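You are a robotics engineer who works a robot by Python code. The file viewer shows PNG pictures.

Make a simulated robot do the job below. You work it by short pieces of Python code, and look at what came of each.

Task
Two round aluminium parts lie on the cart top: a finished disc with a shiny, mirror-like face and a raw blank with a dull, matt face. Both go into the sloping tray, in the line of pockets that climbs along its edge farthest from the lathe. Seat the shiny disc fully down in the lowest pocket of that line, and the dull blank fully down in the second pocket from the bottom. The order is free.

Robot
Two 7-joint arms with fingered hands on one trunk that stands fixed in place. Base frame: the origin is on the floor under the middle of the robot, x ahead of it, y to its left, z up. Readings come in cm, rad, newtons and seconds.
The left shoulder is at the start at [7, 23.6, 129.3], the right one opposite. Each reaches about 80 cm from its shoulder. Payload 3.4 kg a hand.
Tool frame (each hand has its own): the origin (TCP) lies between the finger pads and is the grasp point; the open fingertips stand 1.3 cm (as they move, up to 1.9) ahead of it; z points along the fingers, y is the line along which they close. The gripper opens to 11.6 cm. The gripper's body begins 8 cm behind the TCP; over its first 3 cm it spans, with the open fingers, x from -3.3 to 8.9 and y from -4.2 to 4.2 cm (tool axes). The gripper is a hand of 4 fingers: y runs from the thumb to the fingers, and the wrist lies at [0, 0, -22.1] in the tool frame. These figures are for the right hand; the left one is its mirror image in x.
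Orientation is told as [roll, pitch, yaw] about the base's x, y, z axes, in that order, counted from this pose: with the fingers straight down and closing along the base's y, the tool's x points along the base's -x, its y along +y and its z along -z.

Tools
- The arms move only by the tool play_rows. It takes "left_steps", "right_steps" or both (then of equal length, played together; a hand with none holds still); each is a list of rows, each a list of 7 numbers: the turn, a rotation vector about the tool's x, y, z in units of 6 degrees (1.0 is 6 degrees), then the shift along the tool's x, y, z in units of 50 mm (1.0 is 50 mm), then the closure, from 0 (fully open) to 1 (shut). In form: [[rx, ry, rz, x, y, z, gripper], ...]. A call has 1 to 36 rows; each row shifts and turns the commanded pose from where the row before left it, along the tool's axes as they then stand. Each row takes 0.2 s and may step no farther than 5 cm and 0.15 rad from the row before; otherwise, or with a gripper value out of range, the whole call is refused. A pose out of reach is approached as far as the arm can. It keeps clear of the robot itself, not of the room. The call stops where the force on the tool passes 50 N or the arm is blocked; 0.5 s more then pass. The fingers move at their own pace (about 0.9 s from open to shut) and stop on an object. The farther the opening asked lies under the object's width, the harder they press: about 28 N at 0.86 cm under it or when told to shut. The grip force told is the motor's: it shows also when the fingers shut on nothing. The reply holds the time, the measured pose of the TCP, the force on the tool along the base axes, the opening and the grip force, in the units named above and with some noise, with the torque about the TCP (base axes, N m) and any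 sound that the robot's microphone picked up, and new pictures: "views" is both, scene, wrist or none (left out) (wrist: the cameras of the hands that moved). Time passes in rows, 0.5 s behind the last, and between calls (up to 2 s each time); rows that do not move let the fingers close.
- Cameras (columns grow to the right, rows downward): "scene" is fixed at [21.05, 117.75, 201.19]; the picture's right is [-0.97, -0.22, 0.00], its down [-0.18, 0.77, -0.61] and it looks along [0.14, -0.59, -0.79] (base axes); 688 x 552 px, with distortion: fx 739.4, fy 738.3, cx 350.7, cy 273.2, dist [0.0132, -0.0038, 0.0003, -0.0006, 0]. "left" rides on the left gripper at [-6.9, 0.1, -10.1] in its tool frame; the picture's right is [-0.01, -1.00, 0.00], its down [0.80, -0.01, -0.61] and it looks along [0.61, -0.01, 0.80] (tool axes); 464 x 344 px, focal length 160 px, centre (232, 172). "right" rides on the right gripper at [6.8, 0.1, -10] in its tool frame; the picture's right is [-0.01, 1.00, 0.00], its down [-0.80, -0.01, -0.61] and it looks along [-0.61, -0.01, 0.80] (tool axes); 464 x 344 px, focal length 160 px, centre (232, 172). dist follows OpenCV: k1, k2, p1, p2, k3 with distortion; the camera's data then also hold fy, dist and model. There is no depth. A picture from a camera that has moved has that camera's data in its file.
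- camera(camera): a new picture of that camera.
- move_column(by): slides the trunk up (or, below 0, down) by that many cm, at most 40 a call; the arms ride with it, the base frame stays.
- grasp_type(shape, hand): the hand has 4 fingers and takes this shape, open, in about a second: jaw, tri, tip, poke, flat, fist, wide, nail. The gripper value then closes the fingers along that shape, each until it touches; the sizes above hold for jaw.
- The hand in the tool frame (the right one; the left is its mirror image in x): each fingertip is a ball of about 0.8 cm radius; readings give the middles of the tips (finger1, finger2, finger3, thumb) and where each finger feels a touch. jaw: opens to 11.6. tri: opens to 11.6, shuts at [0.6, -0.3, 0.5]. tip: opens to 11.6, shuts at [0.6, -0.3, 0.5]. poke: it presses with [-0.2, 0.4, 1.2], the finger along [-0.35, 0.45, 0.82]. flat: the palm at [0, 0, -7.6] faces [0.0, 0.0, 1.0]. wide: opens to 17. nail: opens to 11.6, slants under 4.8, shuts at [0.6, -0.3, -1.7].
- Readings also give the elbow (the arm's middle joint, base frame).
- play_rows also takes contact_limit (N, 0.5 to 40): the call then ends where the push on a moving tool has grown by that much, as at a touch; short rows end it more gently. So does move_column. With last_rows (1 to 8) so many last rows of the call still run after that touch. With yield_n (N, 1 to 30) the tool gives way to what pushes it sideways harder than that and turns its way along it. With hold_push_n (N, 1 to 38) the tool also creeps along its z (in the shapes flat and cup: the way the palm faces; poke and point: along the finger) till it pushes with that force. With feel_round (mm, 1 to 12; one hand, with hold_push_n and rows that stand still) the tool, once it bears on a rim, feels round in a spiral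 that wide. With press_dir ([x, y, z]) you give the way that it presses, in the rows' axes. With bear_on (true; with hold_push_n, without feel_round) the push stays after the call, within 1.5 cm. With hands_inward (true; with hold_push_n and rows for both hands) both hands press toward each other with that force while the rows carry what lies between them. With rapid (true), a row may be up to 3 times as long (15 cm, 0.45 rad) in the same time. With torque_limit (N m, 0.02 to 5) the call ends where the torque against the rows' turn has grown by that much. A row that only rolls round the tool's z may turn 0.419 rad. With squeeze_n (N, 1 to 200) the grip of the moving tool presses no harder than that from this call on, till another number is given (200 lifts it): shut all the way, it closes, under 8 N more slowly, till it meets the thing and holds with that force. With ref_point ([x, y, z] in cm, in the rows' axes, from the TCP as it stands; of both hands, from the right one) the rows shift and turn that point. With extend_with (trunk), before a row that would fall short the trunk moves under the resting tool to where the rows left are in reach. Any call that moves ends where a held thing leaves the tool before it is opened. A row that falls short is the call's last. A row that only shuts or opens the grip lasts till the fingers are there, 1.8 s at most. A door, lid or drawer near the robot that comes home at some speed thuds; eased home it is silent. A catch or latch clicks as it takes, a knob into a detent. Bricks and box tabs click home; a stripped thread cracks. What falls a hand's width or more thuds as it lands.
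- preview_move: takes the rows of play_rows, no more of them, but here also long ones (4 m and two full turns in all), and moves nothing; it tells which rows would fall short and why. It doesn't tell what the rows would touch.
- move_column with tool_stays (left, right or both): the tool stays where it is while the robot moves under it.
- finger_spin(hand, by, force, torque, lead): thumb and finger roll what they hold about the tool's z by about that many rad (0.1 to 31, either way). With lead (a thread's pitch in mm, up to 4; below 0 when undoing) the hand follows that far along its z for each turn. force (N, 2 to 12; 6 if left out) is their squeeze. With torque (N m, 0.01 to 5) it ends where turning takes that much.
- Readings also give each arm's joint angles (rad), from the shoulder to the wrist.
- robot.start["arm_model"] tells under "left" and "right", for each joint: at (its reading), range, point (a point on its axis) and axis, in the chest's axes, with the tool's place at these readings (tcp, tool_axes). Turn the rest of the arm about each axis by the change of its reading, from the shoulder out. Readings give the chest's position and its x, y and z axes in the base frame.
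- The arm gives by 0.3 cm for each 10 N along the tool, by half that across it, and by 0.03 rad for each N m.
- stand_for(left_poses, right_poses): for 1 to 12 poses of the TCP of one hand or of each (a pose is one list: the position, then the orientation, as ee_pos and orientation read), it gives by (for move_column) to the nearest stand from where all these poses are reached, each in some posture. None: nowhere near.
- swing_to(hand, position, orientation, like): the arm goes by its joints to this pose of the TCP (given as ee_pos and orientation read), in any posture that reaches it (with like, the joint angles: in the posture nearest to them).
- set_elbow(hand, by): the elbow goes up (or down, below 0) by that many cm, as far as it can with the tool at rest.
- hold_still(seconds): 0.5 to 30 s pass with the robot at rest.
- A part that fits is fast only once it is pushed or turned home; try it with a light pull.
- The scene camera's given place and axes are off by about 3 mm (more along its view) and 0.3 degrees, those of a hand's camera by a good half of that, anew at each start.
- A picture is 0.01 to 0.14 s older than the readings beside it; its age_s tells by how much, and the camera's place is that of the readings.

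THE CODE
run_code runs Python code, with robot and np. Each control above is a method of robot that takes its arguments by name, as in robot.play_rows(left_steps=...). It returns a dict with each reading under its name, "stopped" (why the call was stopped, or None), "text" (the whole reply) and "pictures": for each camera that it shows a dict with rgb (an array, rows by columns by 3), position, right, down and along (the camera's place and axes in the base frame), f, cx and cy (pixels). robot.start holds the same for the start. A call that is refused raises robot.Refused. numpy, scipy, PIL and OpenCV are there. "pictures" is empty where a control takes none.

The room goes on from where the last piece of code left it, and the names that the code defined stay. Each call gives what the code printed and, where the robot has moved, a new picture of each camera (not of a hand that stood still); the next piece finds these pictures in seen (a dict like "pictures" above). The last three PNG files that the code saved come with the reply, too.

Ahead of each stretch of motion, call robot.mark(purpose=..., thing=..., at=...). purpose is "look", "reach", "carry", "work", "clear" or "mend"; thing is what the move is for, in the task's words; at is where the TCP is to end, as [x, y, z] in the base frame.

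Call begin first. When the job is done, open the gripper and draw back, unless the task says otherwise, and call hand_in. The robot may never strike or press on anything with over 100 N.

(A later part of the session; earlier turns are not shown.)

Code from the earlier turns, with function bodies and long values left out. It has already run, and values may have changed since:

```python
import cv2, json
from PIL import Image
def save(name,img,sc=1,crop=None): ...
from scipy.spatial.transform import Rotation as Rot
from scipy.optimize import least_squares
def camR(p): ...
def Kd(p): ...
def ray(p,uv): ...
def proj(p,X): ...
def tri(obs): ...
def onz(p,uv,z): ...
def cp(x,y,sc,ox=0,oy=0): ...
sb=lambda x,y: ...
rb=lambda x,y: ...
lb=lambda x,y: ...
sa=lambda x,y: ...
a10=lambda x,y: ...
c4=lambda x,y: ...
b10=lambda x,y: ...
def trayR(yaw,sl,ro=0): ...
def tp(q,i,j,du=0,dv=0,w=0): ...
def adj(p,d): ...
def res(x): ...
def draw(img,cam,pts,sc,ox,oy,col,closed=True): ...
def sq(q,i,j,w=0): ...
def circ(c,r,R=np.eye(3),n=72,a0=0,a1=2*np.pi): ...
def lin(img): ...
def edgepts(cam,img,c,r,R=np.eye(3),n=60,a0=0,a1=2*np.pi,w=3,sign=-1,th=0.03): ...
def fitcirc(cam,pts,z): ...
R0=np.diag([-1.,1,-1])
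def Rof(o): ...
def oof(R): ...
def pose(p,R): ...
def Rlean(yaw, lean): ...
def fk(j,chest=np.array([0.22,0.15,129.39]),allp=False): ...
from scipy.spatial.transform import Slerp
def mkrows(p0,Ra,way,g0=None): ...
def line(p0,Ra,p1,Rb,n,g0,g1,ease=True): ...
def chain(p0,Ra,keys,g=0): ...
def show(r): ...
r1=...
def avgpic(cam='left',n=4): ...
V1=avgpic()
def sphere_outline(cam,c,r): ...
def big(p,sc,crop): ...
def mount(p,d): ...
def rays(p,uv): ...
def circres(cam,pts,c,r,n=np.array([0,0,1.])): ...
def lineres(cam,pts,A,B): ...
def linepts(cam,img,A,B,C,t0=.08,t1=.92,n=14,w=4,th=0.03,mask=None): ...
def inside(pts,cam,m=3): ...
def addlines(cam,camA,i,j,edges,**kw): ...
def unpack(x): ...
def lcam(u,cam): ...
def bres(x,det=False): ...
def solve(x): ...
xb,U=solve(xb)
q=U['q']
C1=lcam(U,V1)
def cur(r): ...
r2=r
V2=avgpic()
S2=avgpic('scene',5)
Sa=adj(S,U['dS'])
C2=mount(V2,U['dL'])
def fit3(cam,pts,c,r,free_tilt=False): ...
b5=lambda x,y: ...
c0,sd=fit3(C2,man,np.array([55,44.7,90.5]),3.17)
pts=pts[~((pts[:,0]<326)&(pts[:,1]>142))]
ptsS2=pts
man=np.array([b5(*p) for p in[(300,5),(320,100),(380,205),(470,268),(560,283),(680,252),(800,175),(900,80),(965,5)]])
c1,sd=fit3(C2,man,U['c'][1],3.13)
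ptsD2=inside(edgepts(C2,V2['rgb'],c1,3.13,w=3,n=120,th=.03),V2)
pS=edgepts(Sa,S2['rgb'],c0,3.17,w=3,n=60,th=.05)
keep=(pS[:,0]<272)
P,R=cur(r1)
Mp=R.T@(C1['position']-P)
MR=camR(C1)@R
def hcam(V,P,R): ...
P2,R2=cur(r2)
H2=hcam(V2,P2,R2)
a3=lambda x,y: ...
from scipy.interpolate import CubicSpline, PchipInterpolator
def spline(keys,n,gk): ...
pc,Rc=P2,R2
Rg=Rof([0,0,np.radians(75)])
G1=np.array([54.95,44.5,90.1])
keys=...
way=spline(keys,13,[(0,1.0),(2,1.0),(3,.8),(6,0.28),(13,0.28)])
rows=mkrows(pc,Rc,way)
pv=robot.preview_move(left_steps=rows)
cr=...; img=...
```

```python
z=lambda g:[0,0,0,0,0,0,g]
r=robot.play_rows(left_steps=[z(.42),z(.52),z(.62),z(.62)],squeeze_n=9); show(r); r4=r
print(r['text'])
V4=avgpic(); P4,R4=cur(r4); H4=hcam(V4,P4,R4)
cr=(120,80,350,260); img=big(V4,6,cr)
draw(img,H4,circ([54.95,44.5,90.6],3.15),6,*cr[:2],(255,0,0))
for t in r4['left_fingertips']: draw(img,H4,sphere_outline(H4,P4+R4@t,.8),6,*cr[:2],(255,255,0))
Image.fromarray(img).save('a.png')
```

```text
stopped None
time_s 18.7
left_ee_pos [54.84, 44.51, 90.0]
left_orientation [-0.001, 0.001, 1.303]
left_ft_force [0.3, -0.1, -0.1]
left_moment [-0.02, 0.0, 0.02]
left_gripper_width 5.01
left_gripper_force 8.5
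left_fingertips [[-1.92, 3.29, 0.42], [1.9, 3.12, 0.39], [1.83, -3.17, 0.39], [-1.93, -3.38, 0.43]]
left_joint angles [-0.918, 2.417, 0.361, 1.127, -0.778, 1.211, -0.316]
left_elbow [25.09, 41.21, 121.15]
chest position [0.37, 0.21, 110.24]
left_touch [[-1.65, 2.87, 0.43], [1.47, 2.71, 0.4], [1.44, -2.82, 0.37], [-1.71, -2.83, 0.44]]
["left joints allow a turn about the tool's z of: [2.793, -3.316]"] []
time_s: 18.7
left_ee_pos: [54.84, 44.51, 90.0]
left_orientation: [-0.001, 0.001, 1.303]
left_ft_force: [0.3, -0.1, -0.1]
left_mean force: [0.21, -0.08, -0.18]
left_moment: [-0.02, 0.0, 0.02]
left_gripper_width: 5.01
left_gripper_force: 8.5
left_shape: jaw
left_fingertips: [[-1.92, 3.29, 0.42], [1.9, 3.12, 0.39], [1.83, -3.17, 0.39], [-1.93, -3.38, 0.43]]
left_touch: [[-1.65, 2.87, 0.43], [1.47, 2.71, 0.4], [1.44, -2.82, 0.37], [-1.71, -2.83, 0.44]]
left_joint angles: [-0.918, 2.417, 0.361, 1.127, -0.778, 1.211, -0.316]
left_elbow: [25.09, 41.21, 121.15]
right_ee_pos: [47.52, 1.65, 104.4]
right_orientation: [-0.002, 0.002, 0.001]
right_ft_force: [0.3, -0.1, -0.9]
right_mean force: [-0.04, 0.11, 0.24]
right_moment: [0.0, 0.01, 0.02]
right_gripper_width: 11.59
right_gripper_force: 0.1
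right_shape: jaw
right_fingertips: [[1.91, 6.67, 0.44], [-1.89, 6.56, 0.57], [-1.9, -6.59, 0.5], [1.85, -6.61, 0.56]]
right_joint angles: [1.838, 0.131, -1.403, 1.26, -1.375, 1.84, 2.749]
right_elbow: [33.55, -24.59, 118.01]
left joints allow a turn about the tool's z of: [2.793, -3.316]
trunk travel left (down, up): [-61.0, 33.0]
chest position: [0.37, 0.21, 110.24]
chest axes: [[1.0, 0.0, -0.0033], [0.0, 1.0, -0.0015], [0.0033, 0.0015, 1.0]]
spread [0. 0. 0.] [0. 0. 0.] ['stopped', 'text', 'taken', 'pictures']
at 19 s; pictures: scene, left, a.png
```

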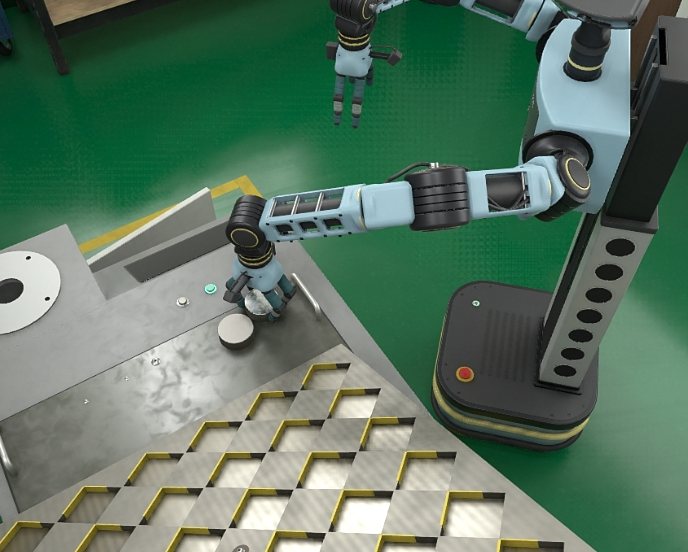

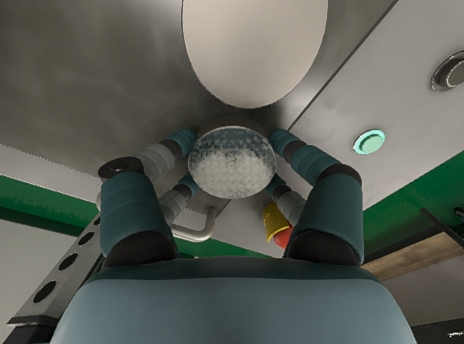

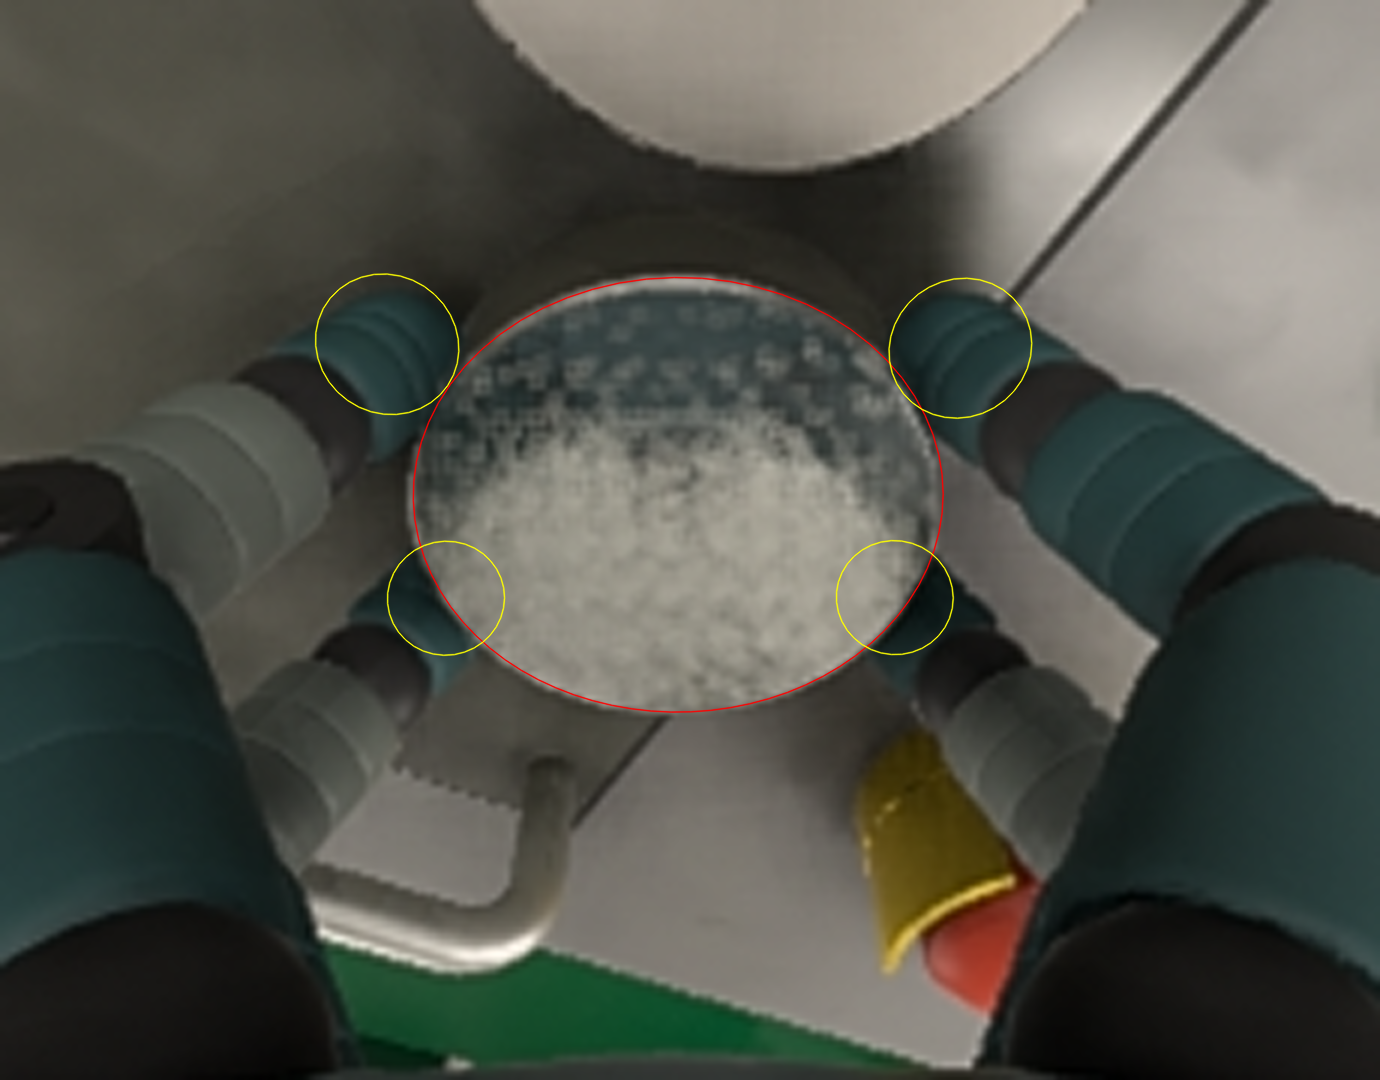

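```python
Rt=trayR(q[3],q[4]); Rp=Rt@R0; nrm=Rt[:,2]
pc,Rc=P4,R4
hov=tp(q,0,0,du=-0.05,w=3.4)
sl=Slerp([0,1],Rot.from_matrix([Rc,Rp]))
keys=[(0,pc,Rc),(1,pc+[0,0,0.6],Rc),(4,pc+[-0.4,0.2,5.2],sl(.05).as_matrix()),(9,np.array([47.5,51.8,100.3]),sl(.55).as_matrix()),(14,hov+nrm*1.6+[0.3,-0.3,-.1],Rp),(17,hov,Rp)]
way=spline(keys,17,[(0,.62),(17,.62)])
for p,R,g in way:
    b=circ(p+R[:,2]*1.6,3.2,R,24); l=(b-q[:3])@Rt; m=l[:,1]>-7.5
    print(p.round(1), round(l[m,2].min(),2) if m.any() else None)
way+=[way[-1]]*2
rows=mkrows(pc,Rc,way); pv=robot.preview_move(left_steps=rows); print(pv['text'])
robot.mark(purpose='carry',thing='shiny disc',at=[float(a) for a in tp(q,0,0,w=1.0)])
if 'every row' in pv['text']:
    r=robot.play_rows(left_steps=rows); show(r); r5=r; print(r.get('left_mean force'))
    V5=avgpic(); P5,R5=cur(r5); H5=hcam(V5,P5,R5)
    cr=(120,40,350,230); img=big(V5,6,cr); Image.fromarray(img).save('b.png')
    draw(img,H5,circ(P5+R5@[-.03,-.08,-.6],3.15,R5),6,*cr[:2],(255,0,0)); draw(img,H5,circ(P5+R5@[-.03,-.08,1.6],3.15,R5),6,*cr[:2],(0,0,255))
    draw(img,H5,sq(q,0,0),6,*cr[:2],(0,255,0))
    Image.fromarray(img).save('a.png')
```

```text
[54.8 44.5 90.6] None
[54.8 44.5 91.9] None
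[54.6 44.6 93.6] None
[54.4 44.7 95.2] None
[53.8 45.3 96.5] None
[52.5 46.6 97.8] None
[50.8 48.4 99. ] None
[49.1 50.2 99.8] None
[ 47.5  51.8 100.3] 7.07
[ 46.   53.3 100.5] 6.33
[ 44.3  55.  100.6] 5.5
[ 42.7  56.6 100.8] 4.68
[ 41.4  57.8 100.8] 3.98
[ 40.6  58.6 100.9] 3.52
[ 40.1  59.  100.7] 3.06
[ 39.8  59.3 100.2] 2.42
[39.7 59.5 99.6] 1.8
every row is in reach
left fingertips at the last pose, as now bent (base frame): [[38.9, 62.9, 100.9], [36.4, 60.1, 100.8], [40.3, 56.2, 97.7], [43.1, 58.8, 97.6]]
stopped None
time_s 22.7
left_ee_pos [39.81, 59.51, 99.62]
left_orientation [0.513, 0.001, 0.789]
left_ft_force [-0.6, -0.4, -2.6]
left_moment [-0.04, 0.03, -0.03]
left_gripper_width 5.01
left_gripper_force 9.6
left_fingertips [[-1.92, 3.29, 0.42], [1.9, 3.12, 0.39], [1.83, -3.17, 0.39], [-1.93, -3.38, 0.43]]
left_joint angles [-0.497, 2.257, 0.103, 1.283, -1.253, 1.648, -0.909]
left_elbow [17.7, 44.55, 124.37]
chest position [0.42, 0.15, 110.27]
left_touch [[-1.63, 2.7, 0.41], [1.54, 2.63, 0.4], [1.48, -2.88, 0.38], [-1.72, -2.9, 0.42]]
["left joints allow a turn about the tool's z of: [2.094, -4.014]"] []
[-0.11, 0.03, -1.7]
spread [0. 0. 0.] [0. 0. 0.] ['stopped', 'text', 'taken', 'pictures']
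at 23 s; pictures: scene, left, b.png, a.png
```

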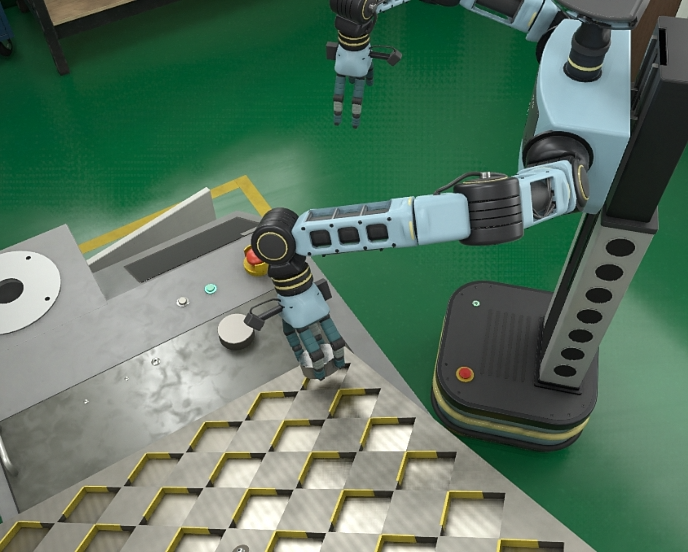

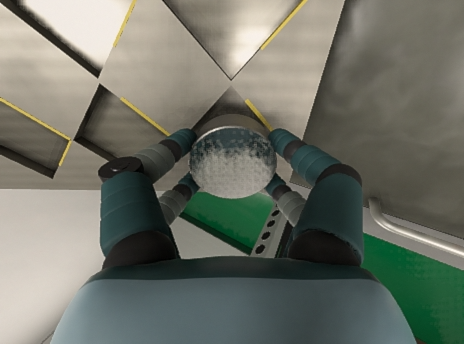

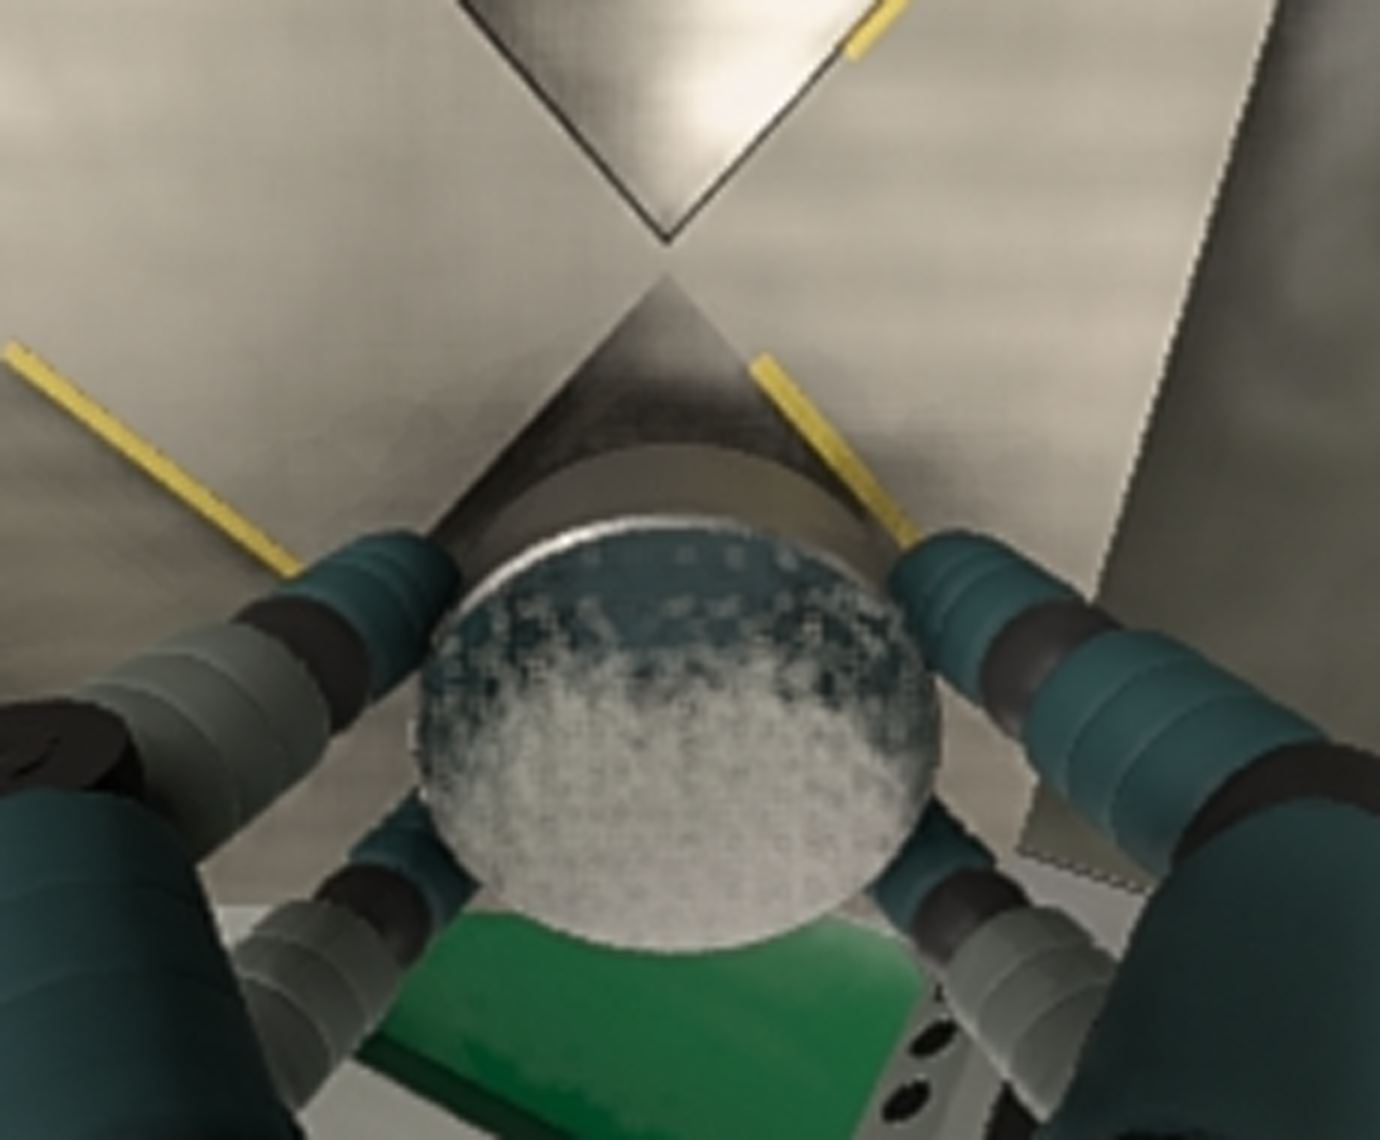

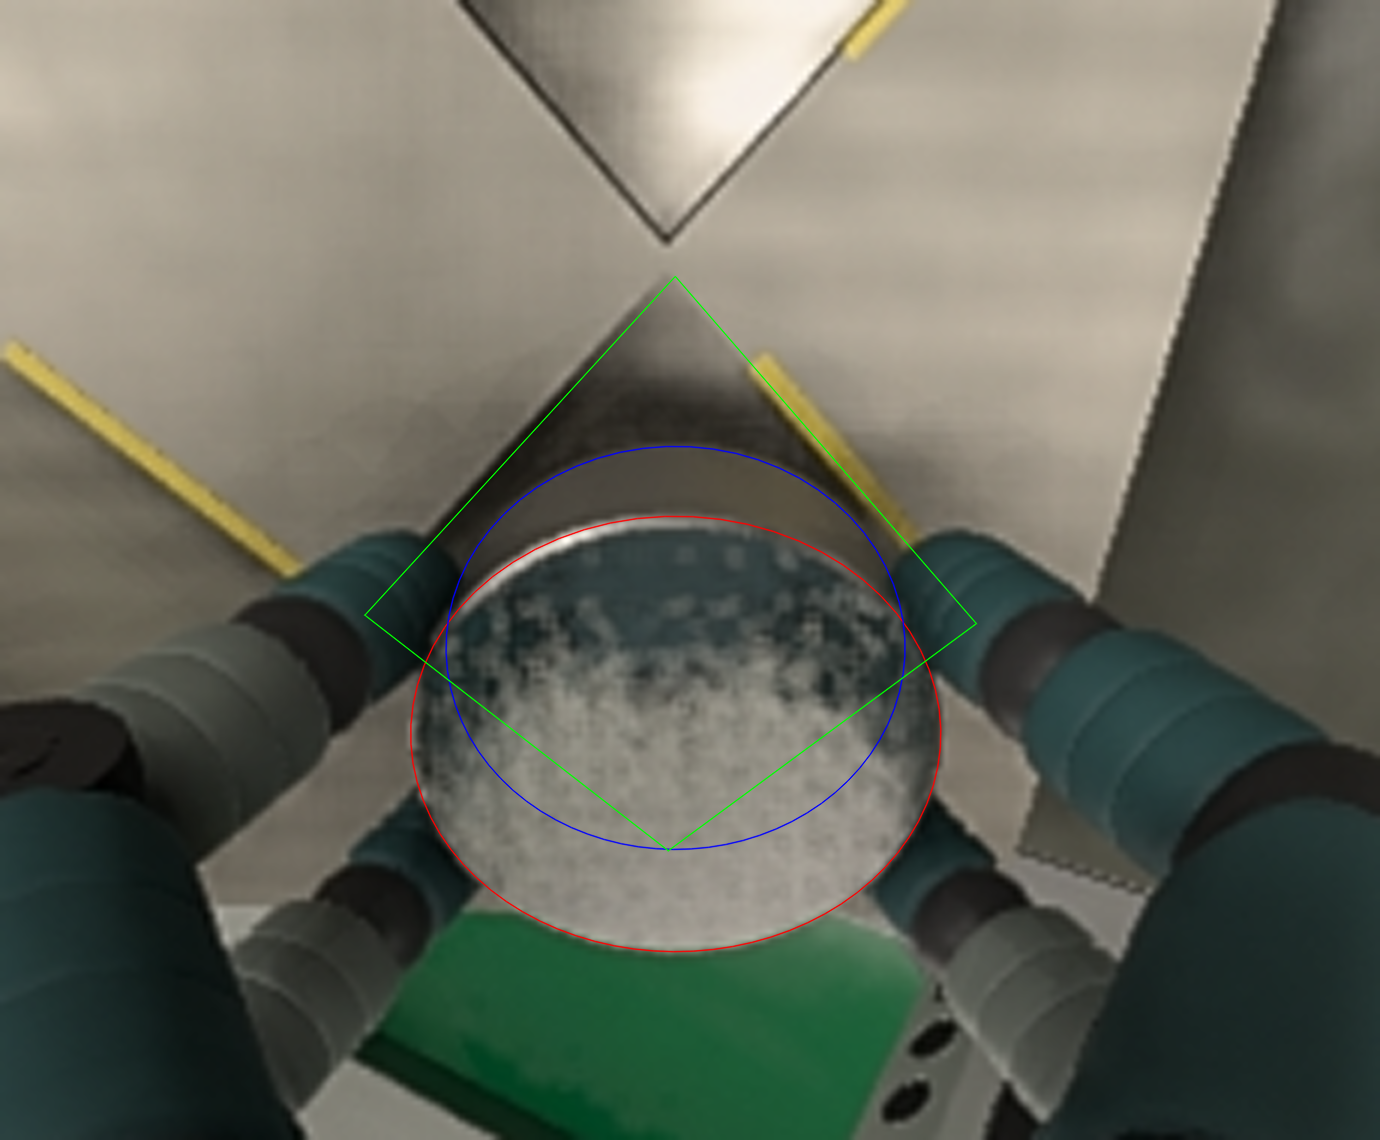

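```python
def fingermask(V):
    im=V['rgb'].astype(int); m=((im[...,1]-im[...,0]>6)&(im[...,2]-im[...,0]>3)).astype(np.uint8)
    m=cv2.dilate(m,np.ones((7,7),np.uint8)); m[128:,150:320]=1; m[158:,95:370]=1; return m
def trayfit(V,H,edges,w=3):
    cam=H; m=fingermask(V)
    for it in range(2):
        LL=[]
        for i,j,e,t0,t1 in edges:
            c=sq(q,i,j); pts=linepts(cam,V['rgb'],c[e],c[(e+1)%4],tp(q,i,j),t0=t0,t1=t1,w=w if it==0 else 2,n=20,th=.015,mask=m)
            if len(pts)>2: LL.append((c[e],c[(e+1)%4],pts))
        f=lambda d:np.r_[np.concatenate([lineres(mount(H,d),p,A,B)/np.sqrt(max(1,len(p)/4))/.3 for A,B,p in LL]),d[:3]/.3,d[3:]/.006]
        o=least_squares(f,np.zeros(6),loss='soft_l1'); cam=mount(H,o.x)
    print('corr',o.x,'sd',np.sqrt(np.diag(np.linalg.inv(o.jac.T@o.jac))),'rms',o.fun.std())
    return cam,LL
def toolfromcam(c):
    R=camR(c).T@MR; return c['position']-R@Mp,R
ed=[(0,0,1,.45,.95),(0,0,2,.05,.6),(0,1,1,.1,.65),(0,1,2,.05,.95),(0,1,3,.05,.95),(0,1,0,.4,.95),(1,0,0,.05,.95),(1,0,3,.05,.95),(1,1,0,.05,.95),(1,1,3,.05,.95),(0,2,0,.05,.95),(0,2,1,.05,.65),(0,2,3,.1,.95)]
T5,LL=trayfit(V5,H5,ed)
Pt,Rtool=toolfromcam(T5)
print('tool in tray',(Pt-q[:3])@Rt, np.degrees(Rot.from_matrix(Rp.T@Rtool).as_rotvec()),' by readings',(P5-q[:3])@Rt)
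# disc in this view
cd=Pt+Rtool@[-.03,-.08,-.6]; nn=-Rtool[:,2]
b6=lambda x,y:cp(x,y,6,120,40)
top=np.array([b6(*p) for p in[(676,513),(560,536),(470,595),(800,537),(941,735),(925,810),(860,893),(770,940),(676,952),(580,938),(480,882),(415,780)]])
bot=np.array([b6(*p) for p in[(676,443),(600,453),(530,486),(490,520),(750,454),(810,480),(850,512)]])
for rad in (3.15,3.175,3.2):
    def f(x):
        n=nn+Rtool@[x[3],x[4],0]; n/=np.linalg.norm(n)
        return np.r_[circres(T5,top,x[:3],rad,n),circres(T5,bot,x[:3]-n*x[5],rad,n),x[3:5]/.02]
    o=least_squares(f,np.r_[cd,0,0,2.2]); print(rad,'top in tray',(o.x[:3]-q[:3])@Rt,'in tool',(o.x[:3]-Pt)@Rtool,o.x[3:],o.fun.std())
cr=(0,0,345,200); img=big(V5,4,cr)
for ij in[(0,0),(0,1),(1,0),(1,1),(0,2)]: draw(img,T5,sq(q,*ij),4,0,0,(255,0,0))
for A,B,pts in LL:
    for p in pts: cv2.circle(img,tuple(((p+.5)*4-.5).round().astype(int)),2,(0,255,0),-1)
Image.fromarray(img).save('a.png')
```

```text
corr [ 0.057  0.057 -0.184  0.001 -0.006 -0.   ] sd [0.032 0.034 0.042 0.003 0.002 0.001] rms 0.7095566444282108
tool in tray [ 0.112 -0.125  3.646] [ 0.037  0.226 -0.383]  by readings [0.052 0.    3.46 ]
3.15 top in tray [ 0.196 -0.207  4.317] in tool [-0.081 -0.083 -0.671] [-0.    -0.002  2.259] 0.18026963329119103
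3.175 top in tray [ 0.142 -0.208  4.243] in tool [-0.027 -0.084 -0.598] [-0.    -0.002  2.277] 0.1802696338723026
3.2 top in tray [ 0.088 -0.209  4.17 ] in tool [ 0.026 -0.084 -0.524] [-0.    -0.002  2.295] 0.18026963366182314
at 23 s; pictures: a.png
```

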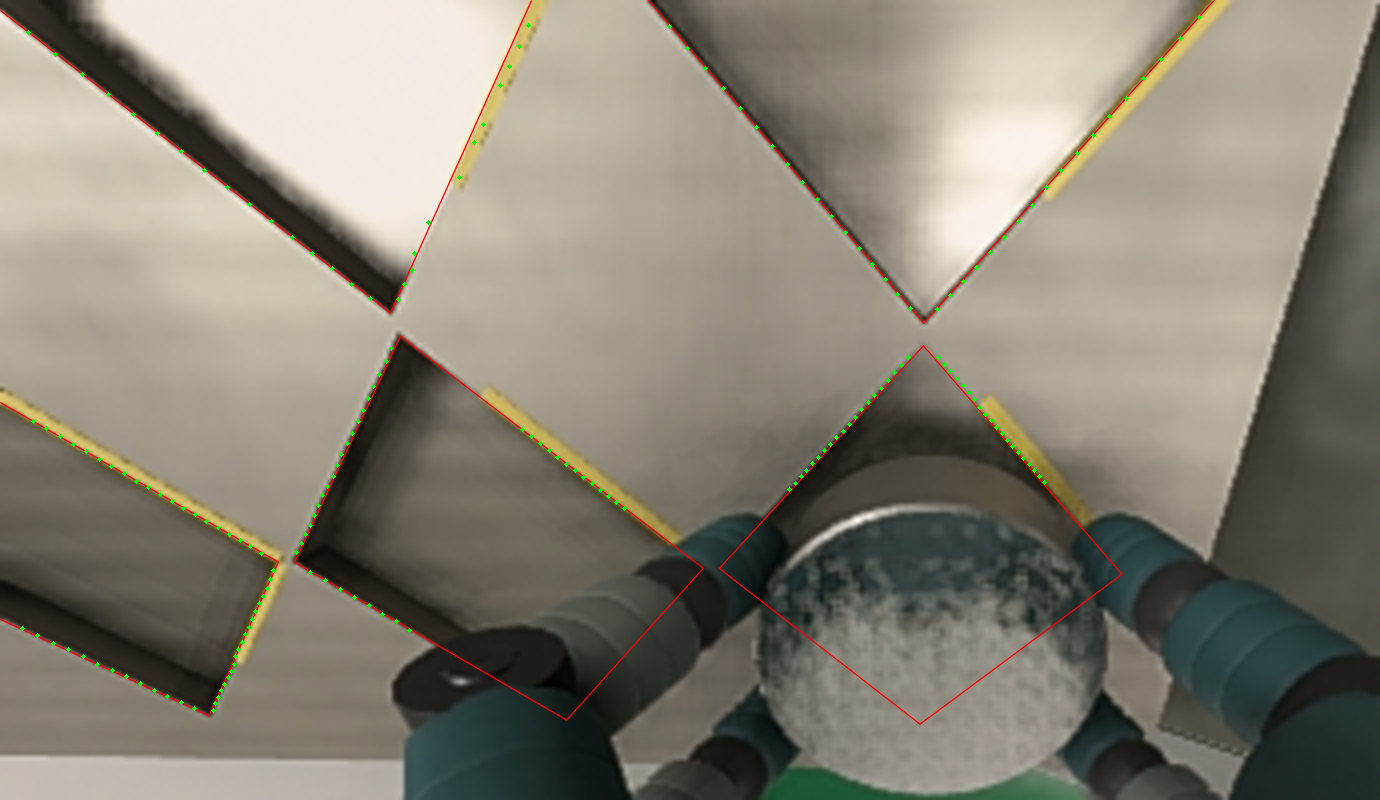

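```python
def insertrows(Rtool,du,dv,ds,g):
    way=[];d=0;n=len(ds)
    for k,s_ in enumerate(ds):
        d+=s_; f=min(1,(k+1)/3)
        way.append((Rt@np.array([du*f,dv*f,-d]),Rtool,g))
    return mkrows(np.zeros(3),Rtool,way)
rows=insertrows(Rtool,-0.14,0.19,[.4,.45,.45,.35,.22]+[.13]*8,.62)
r=robot.play_rows(left_steps=rows,contact_limit=3); show(r); r6=r
V6=avgpic(); P6,R6=cur(r6); H6=hcam(V6,P6,R6)
T6,LL=trayfit(V6,H6,ed,w=4); Pt6,Rtool6=toolfromcam(T6)
print('tool in tray',(Pt6-q[:3])@Rt, np.degrees(Rot.from_matrix(Rp.T@Rtool6).as_rotvec()),' by readings',(P6-q[:3])@Rt)
cr=(120,40,350,230); img=big(V6,6,cr); Image.fromarray(img).save('b.png')
draw(img,T6,circ(Pt6+Rtool6@[-.027,-.084,-.6],3.175,Rtool6),6,*cr[:2],(255,0,0)); draw(img,T6,circ(Pt6+Rtool6@[-.027,-.084,1.67],3.175,Rtool6),6,*cr[:2],(0,0,255))
draw(img,T6,sq(q,0,0),6,*cr[:2],(0,255,0))
Image.fromarray(img).save('a.png')
```

```text
stopped stopped in row 10 (left hand): the force on the tool changed by as much as was asked; the commanded pose now lies on the row's line, as far along as the tool got
time_s 25.2
left_ee_pos [38.84, 60.15, 97.96]
left_orientation [0.513, 0.001, 0.79]
left_ft_force [0.8, -0.9, -2.5]
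left_moment [-0.02, -0.01, 0.03]
left_gripper_width 5.02
left_gripper_force 9.0
left_fingertips [[-1.92, 3.29, 0.42], [1.87, 3.12, 0.49], [1.83, -3.17, 0.39], [-1.93, -3.38, 0.43]]
left_joint angles [-0.475, 2.218, 0.066, 1.323, -1.281, 1.614, -0.895]
left_elbow [17.18, 44.99, 123.85]
chest position [0.41, 0.14, 110.27]
left_touch [[-1.58, 2.66, 0.39], [1.55, 2.67, 0.46], [1.53, -2.74, 0.38], [-1.68, -2.87, 0.48]]
["left joints allow a turn about the tool's z of: [2.094, -4.014]", "stopped in row 10 (left hand): the force on the tool changed by as much as was asked; the commanded pose now lies on the row's line, as far along as the tool got"] []
spread [0. 0. 0.] [0. 0. 0.] ['stopped', 'text', 'taken', 'pictures']
corr [ 0.077 -0.046 -0.099  0.002 -0.005 -0.001] sd [0.026 0.025 0.035 0.003 0.002 0.001] rms 0.7254121003440201
tool in tray [-0.101  0.054  1.517] [ 0.013  0.303 -0.36 ]  by readings [-0.183  0.186  1.456]
at 25 s; pictures: scene, left, b.png, a.png
```

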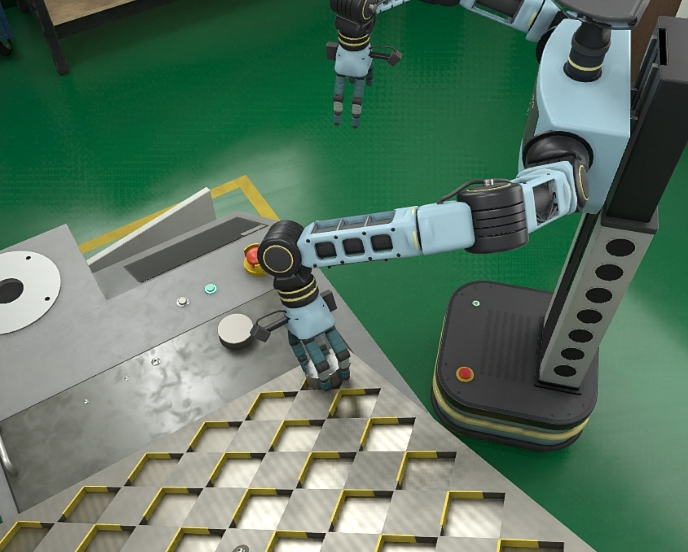

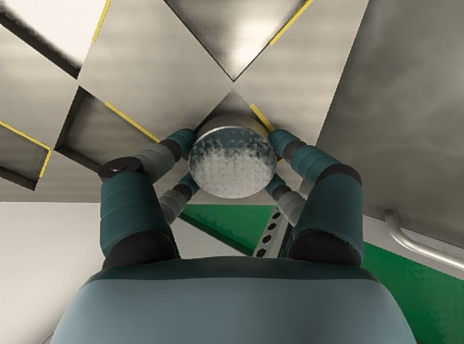

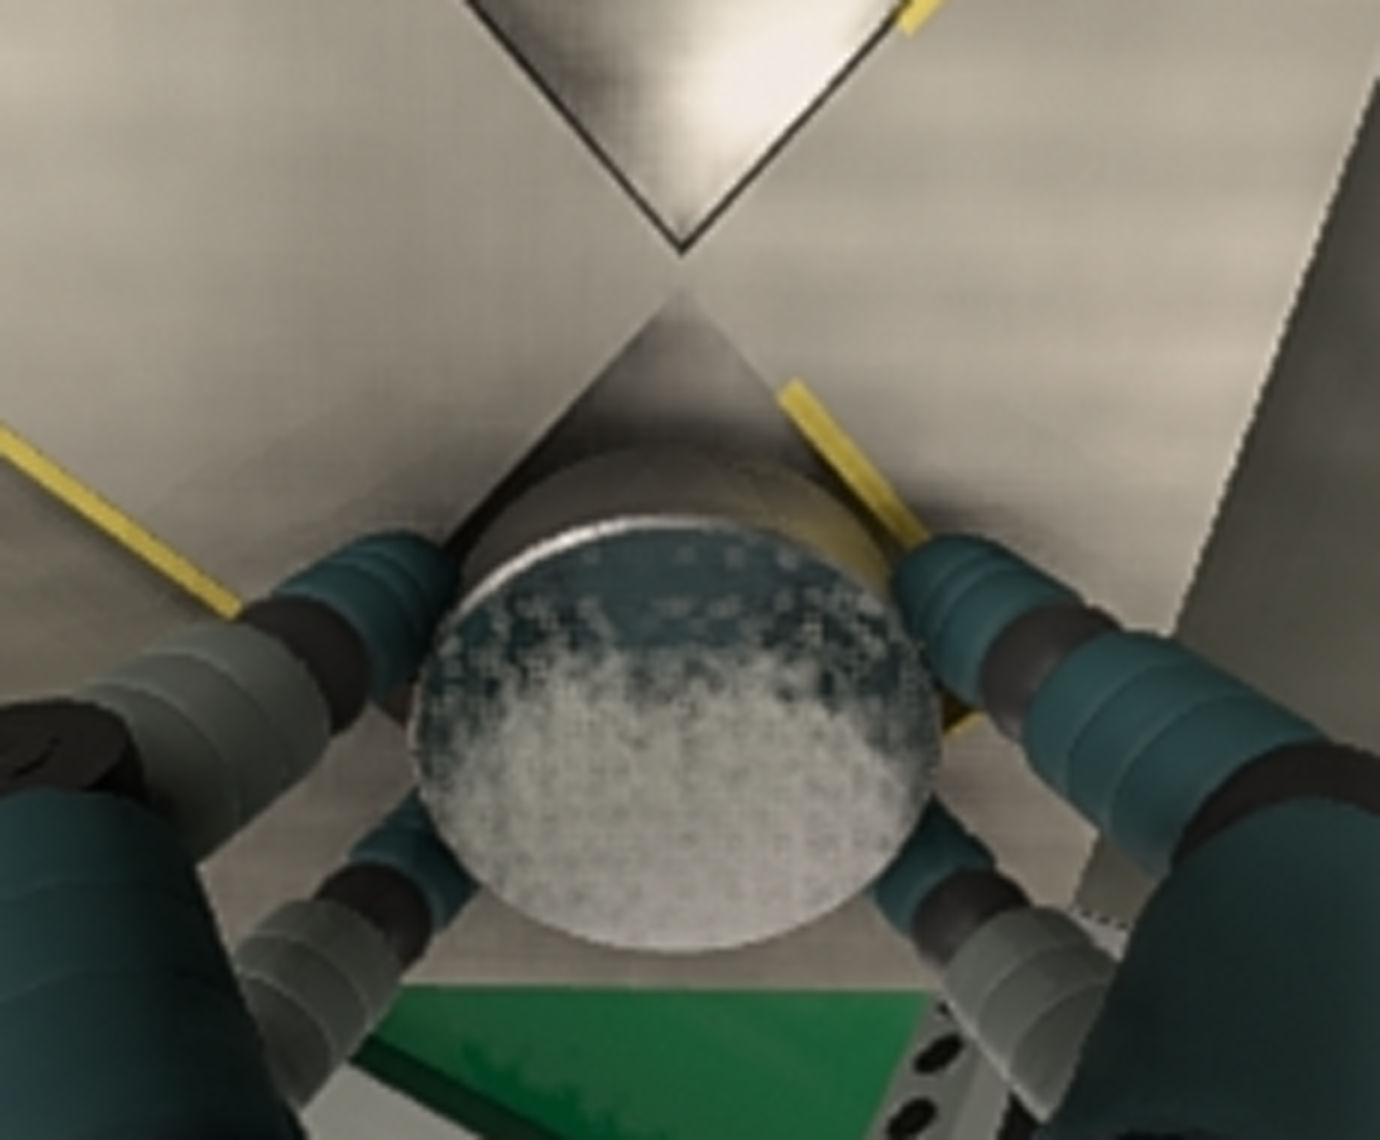

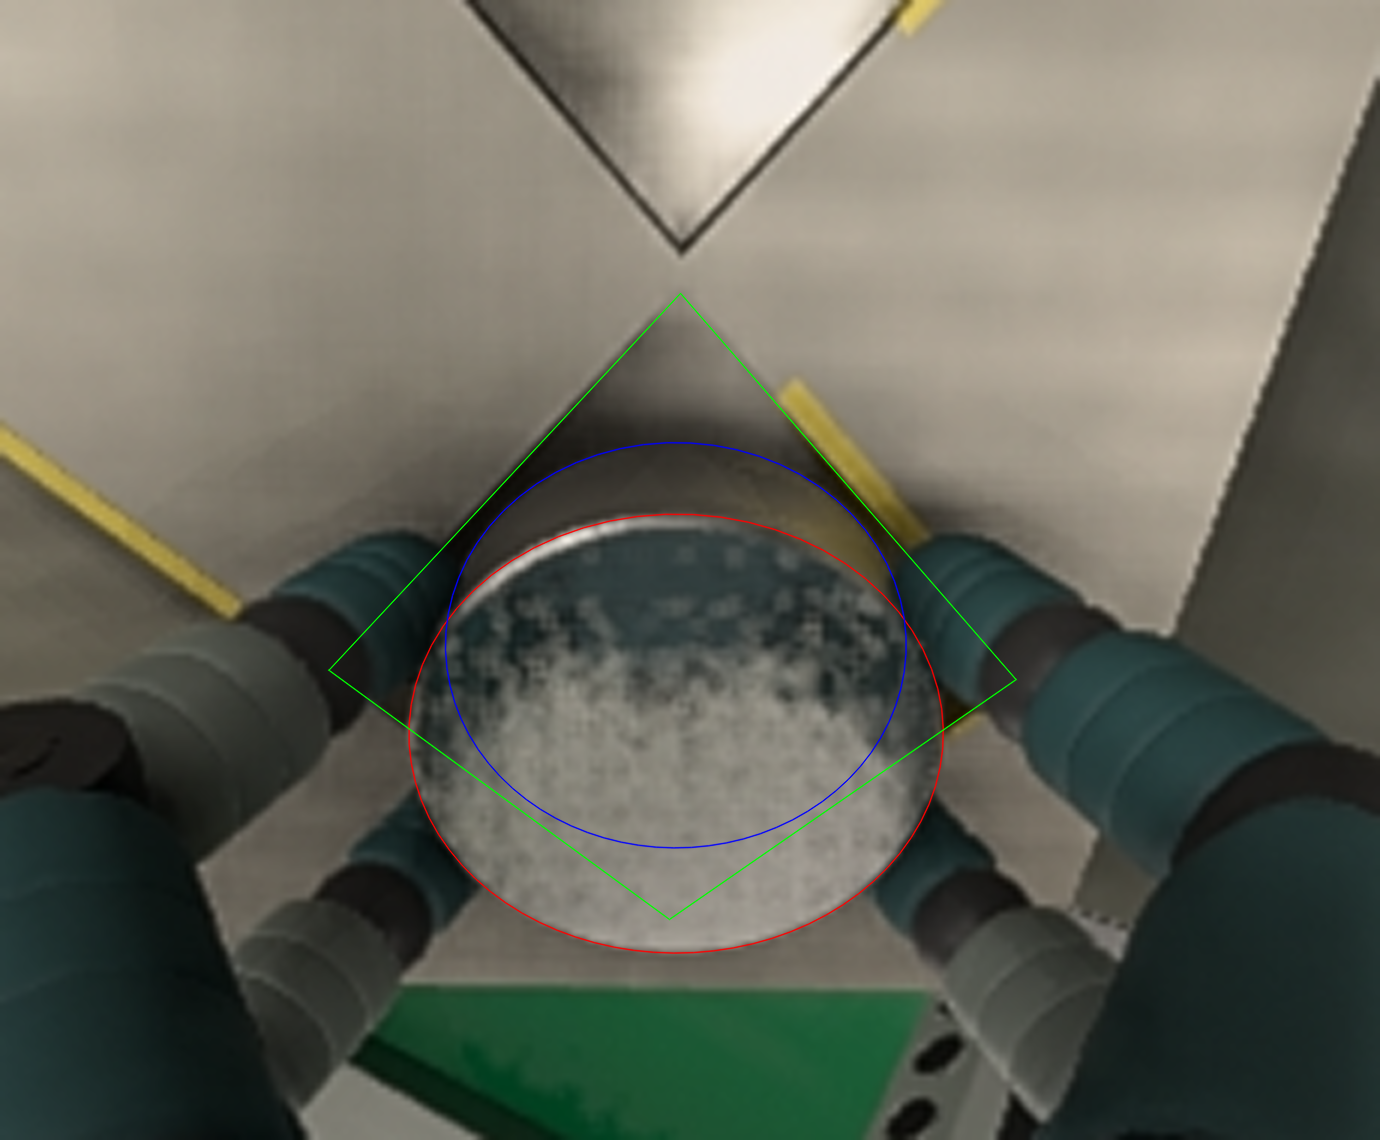

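```python
def trayfit2(views):
    LLs=[trayfit(V,H,[e for e in ed if e[:3]!=(1,1,0)],w=4) for V,H in views]
    def f(x):
        out=[]
        for k,(cam,LL) in enumerate(LLs):
            c=mount(cam,x[1+6*k:7+6*k])
            for A,B,p in LL:
                mid=(A+B)/2; l=(mid-q[:3])@Rt; C=tp(q,round(l[0]/q[5]),round(l[1]/q[6]))
                out.append(lineres(c,p,C+(A-C)*x[0]/q[7],C+(B-C)*x[0]/q[7]))
        return np.concatenate(out)
    o=least_squares(f,np.r_[q[7],np.zeros(6*len(views))],loss='soft_l1',f_scale=.3)
    return o.x[0],[mount(LLs[k][0],o.x[1+6*k:7+6*k]) for k in range(len(views))],o.fun.std()
h,cams,sd=trayfit2([(V5,H5),(V6,H6)]); print('half diag',h,'side',h*2**.5,sd)
for c in cams:
    P_,R_=toolfromcam(c); print((P_-q[:3])@Rt,np.degrees(Rot.from_matrix(Rp.T@R_).as_rotvec()))
im=(np.clip((V6['rgb']/255.)**0.55,0,1)*255).astype(np.uint8)
save('a.png',im,12,(175,90,295,175))
S6=avgpic('scene',5); save('b.png',S6['rgb'],12,(285,340,385,420))
```

```text
corr [ 0.109 -0.001 -0.108  0.003 -0.002  0.001] sd [0.031 0.035 0.041 0.003 0.002 0.001] rms 0.3675535997467976
corr [ 0.102 -0.076 -0.053  0.003 -0.002 -0.   ] sd [0.026 0.027 0.035 0.003 0.002 0.001] rms 0.42498300232024155
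half diag 4.753944168001805 side 6.7230923171526324 0.20451607307870603
[ 0.078 -0.133  3.557] [-0.229  0.135 -0.33 ]
[-0.125  0.052  1.451] [-0.207  0.109 -0.333]
spread [0. 0. 0.] [0. 0. 0.] ['stopped', 'text', 'taken', 'pictures']
at 25 s; pictures: a.png, b.png
```

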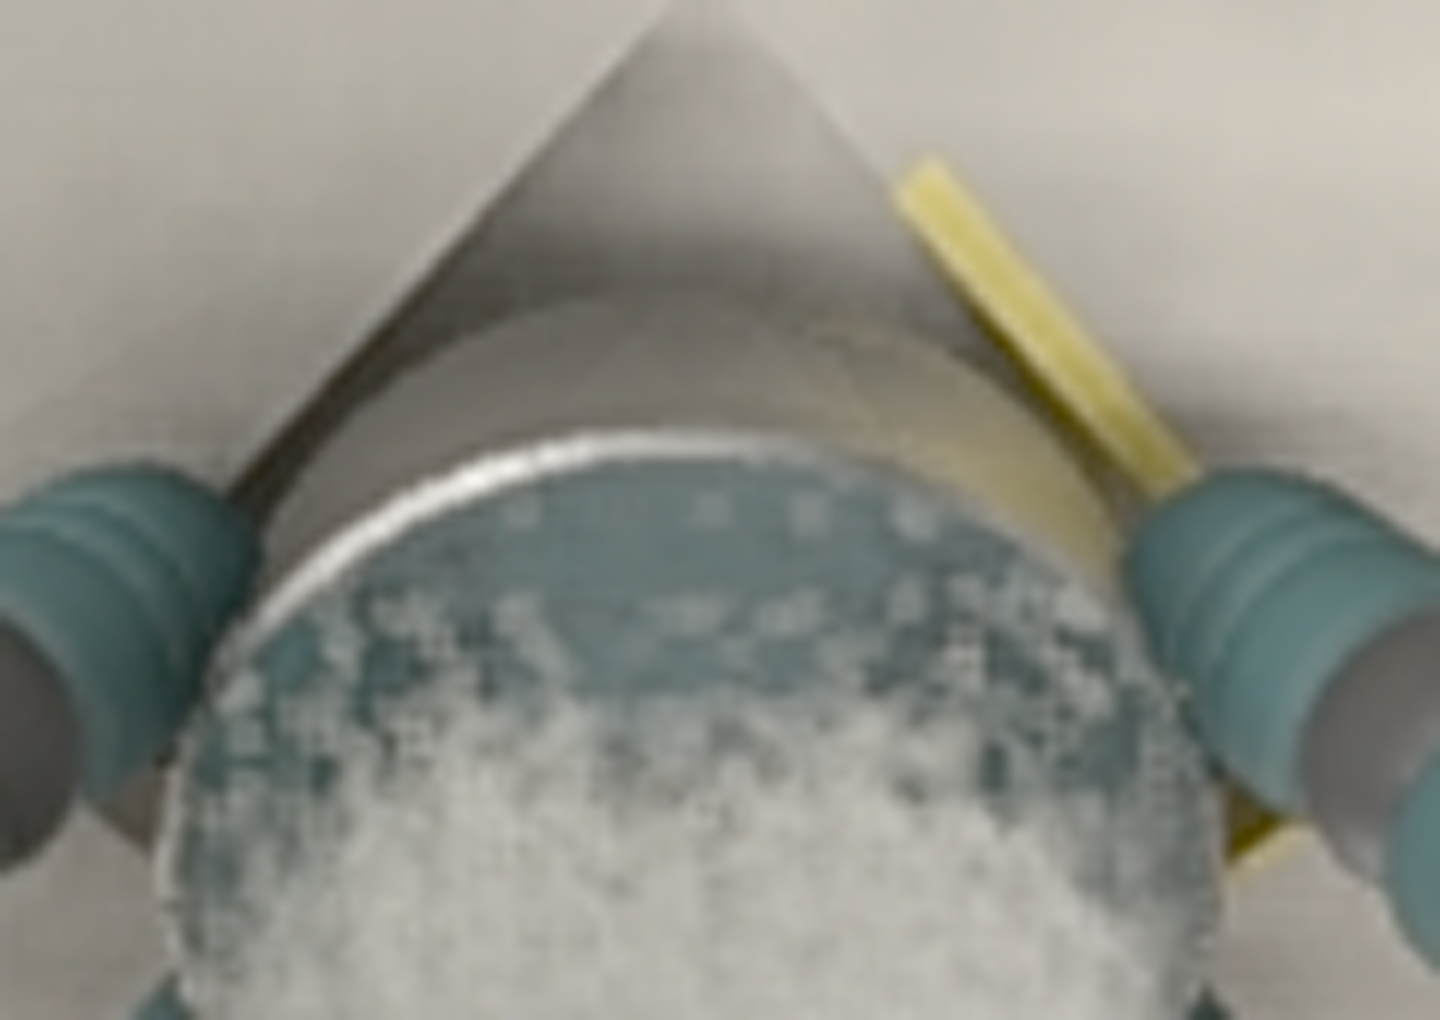

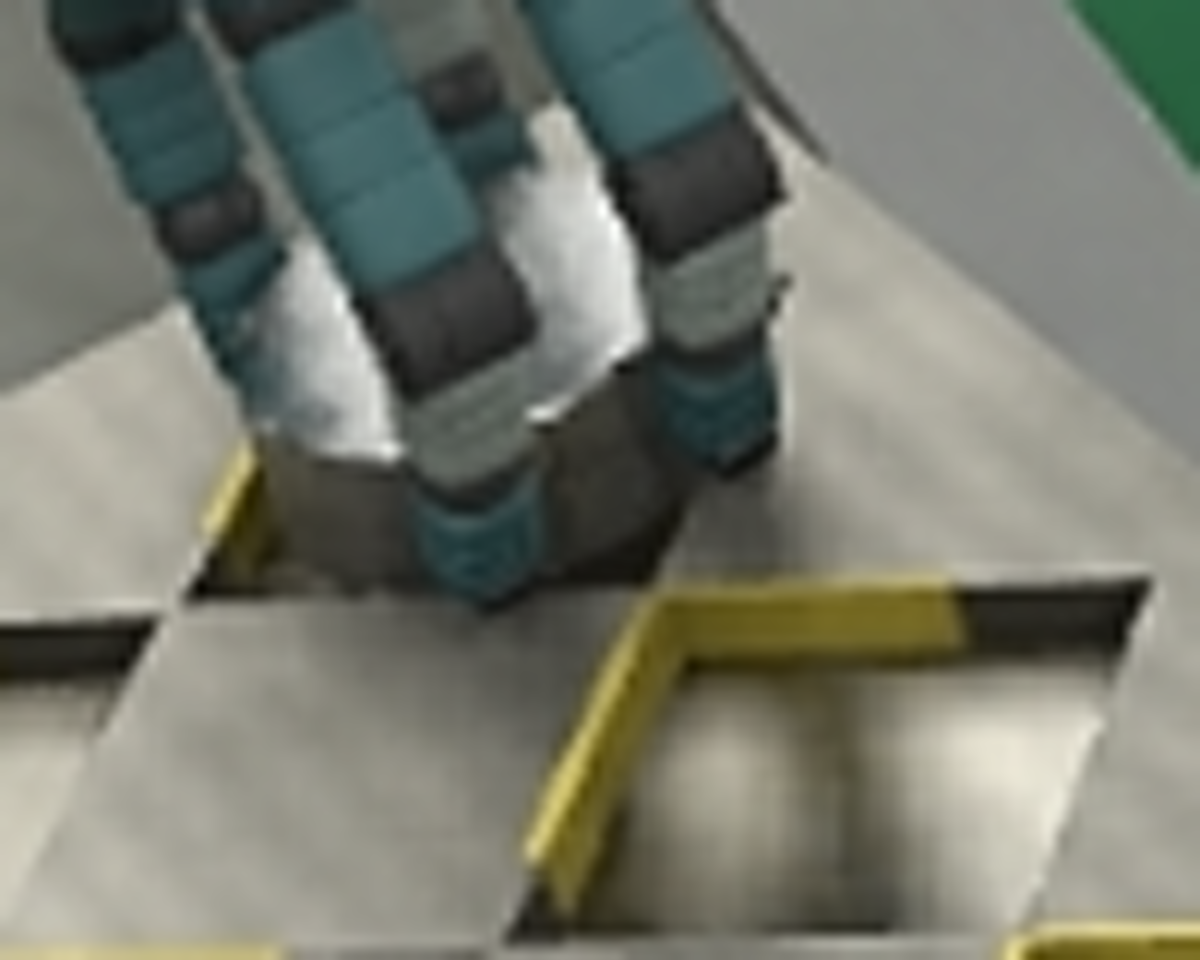

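```python
way=[(Rt@np.array([0.12*min(1,(k+1)/2),-0.02,-d]),Rtool6,.62) for k,d in enumerate([0.03,0.12,0.24,0.36,0.48,0.6,0.72,0.84])]
r=robot.play_rows(left_steps=mkrows(np.zeros(3),Rtool6,way),contact_limit=4); show(r); r7=r
ed=[e for e in ed if e[:3]!=(1,1,0)]
V7=avgpic(); P7,R7=cur(r7); H7=hcam(V7,P7,R7)
T7,LL=trayfit(V7,H7,ed,w=4); Pt7,Rtool7=toolfromcam(T7)
print('tool in tray',(Pt7-q[:3])@Rt, np.degrees(Rot.from_matrix(Rp.T@Rtool7).as_rotvec()),' by readings',(P7-q[:3])@Rt)
cr=(120,40,350,230); img=big(V7,6,cr)
draw(img,T7,circ(Pt7+Rtool7@[-.027,-.084,-.6],3.175,Rtool7),6,*cr[:2],(255,0,0)); draw(img,T7,circ(Pt7+Rtool7@[-.027,-.084,1.67],3.175,Rtool7),6,*cr[:2],(0,0,255))
draw(img,T7,sq(q,0,0),6,*cr[:2],(0,255,0))
Image.fromarray(img).save('a.png')
```

```text
stopped stopped in row 5 (left hand): the force on the tool changed by as much as was asked; the commanded pose now lies on the row's line, as far along as the tool got
time_s 26.7
left_ee_pos [39.0, 60.21, 97.77]
left_orientation [0.513, 0.001, 0.79]
left_ft_force [0.2, -0.3, 0.4]
left_moment [-0.06, 0.01, 0.02]
left_gripper_width 5.02
left_gripper_force 8.7
left_fingertips [[-1.92, 3.29, 0.42], [1.87, 3.12, 0.49], [1.83, -3.17, 0.39], [-1.93, -3.38, 0.43]]
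left_joint angles [-0.489, 2.222, 0.073, 1.314, -1.278, 1.611, -0.897]
left_elbow [17.69, 45.18, 123.71]
chest position [0.39, 0.11, 110.27]
left_touch [[-1.57, 2.73, 0.34], [1.57, 2.75, 0.5], [1.53, -2.83, 0.54], [-1.67, -2.91, 0.52]]
["left joints allow a turn about the tool's z of: [2.094, -4.014]", "stopped in row 5 (left hand): the force on the tool changed by as much as was asked; the commanded pose now lies on the row's line, as far along as the tool got"] []
spread [0. 0. 0.] [0. 0. 0.] ['stopped', 'text', 'taken', 'pictures']
corr [ 0.061  0.045 -0.121  0.003 -0.002  0.   ] sd [0.025 0.026 0.035 0.003 0.002 0.001] rms 0.42041681864015684
tool in tray [-0.019 -0.049  1.468] [-0.167  0.382 -0.317]  by readings [-0.027  0.031  1.324]
at 27 s; pictures: scene, a.png
```

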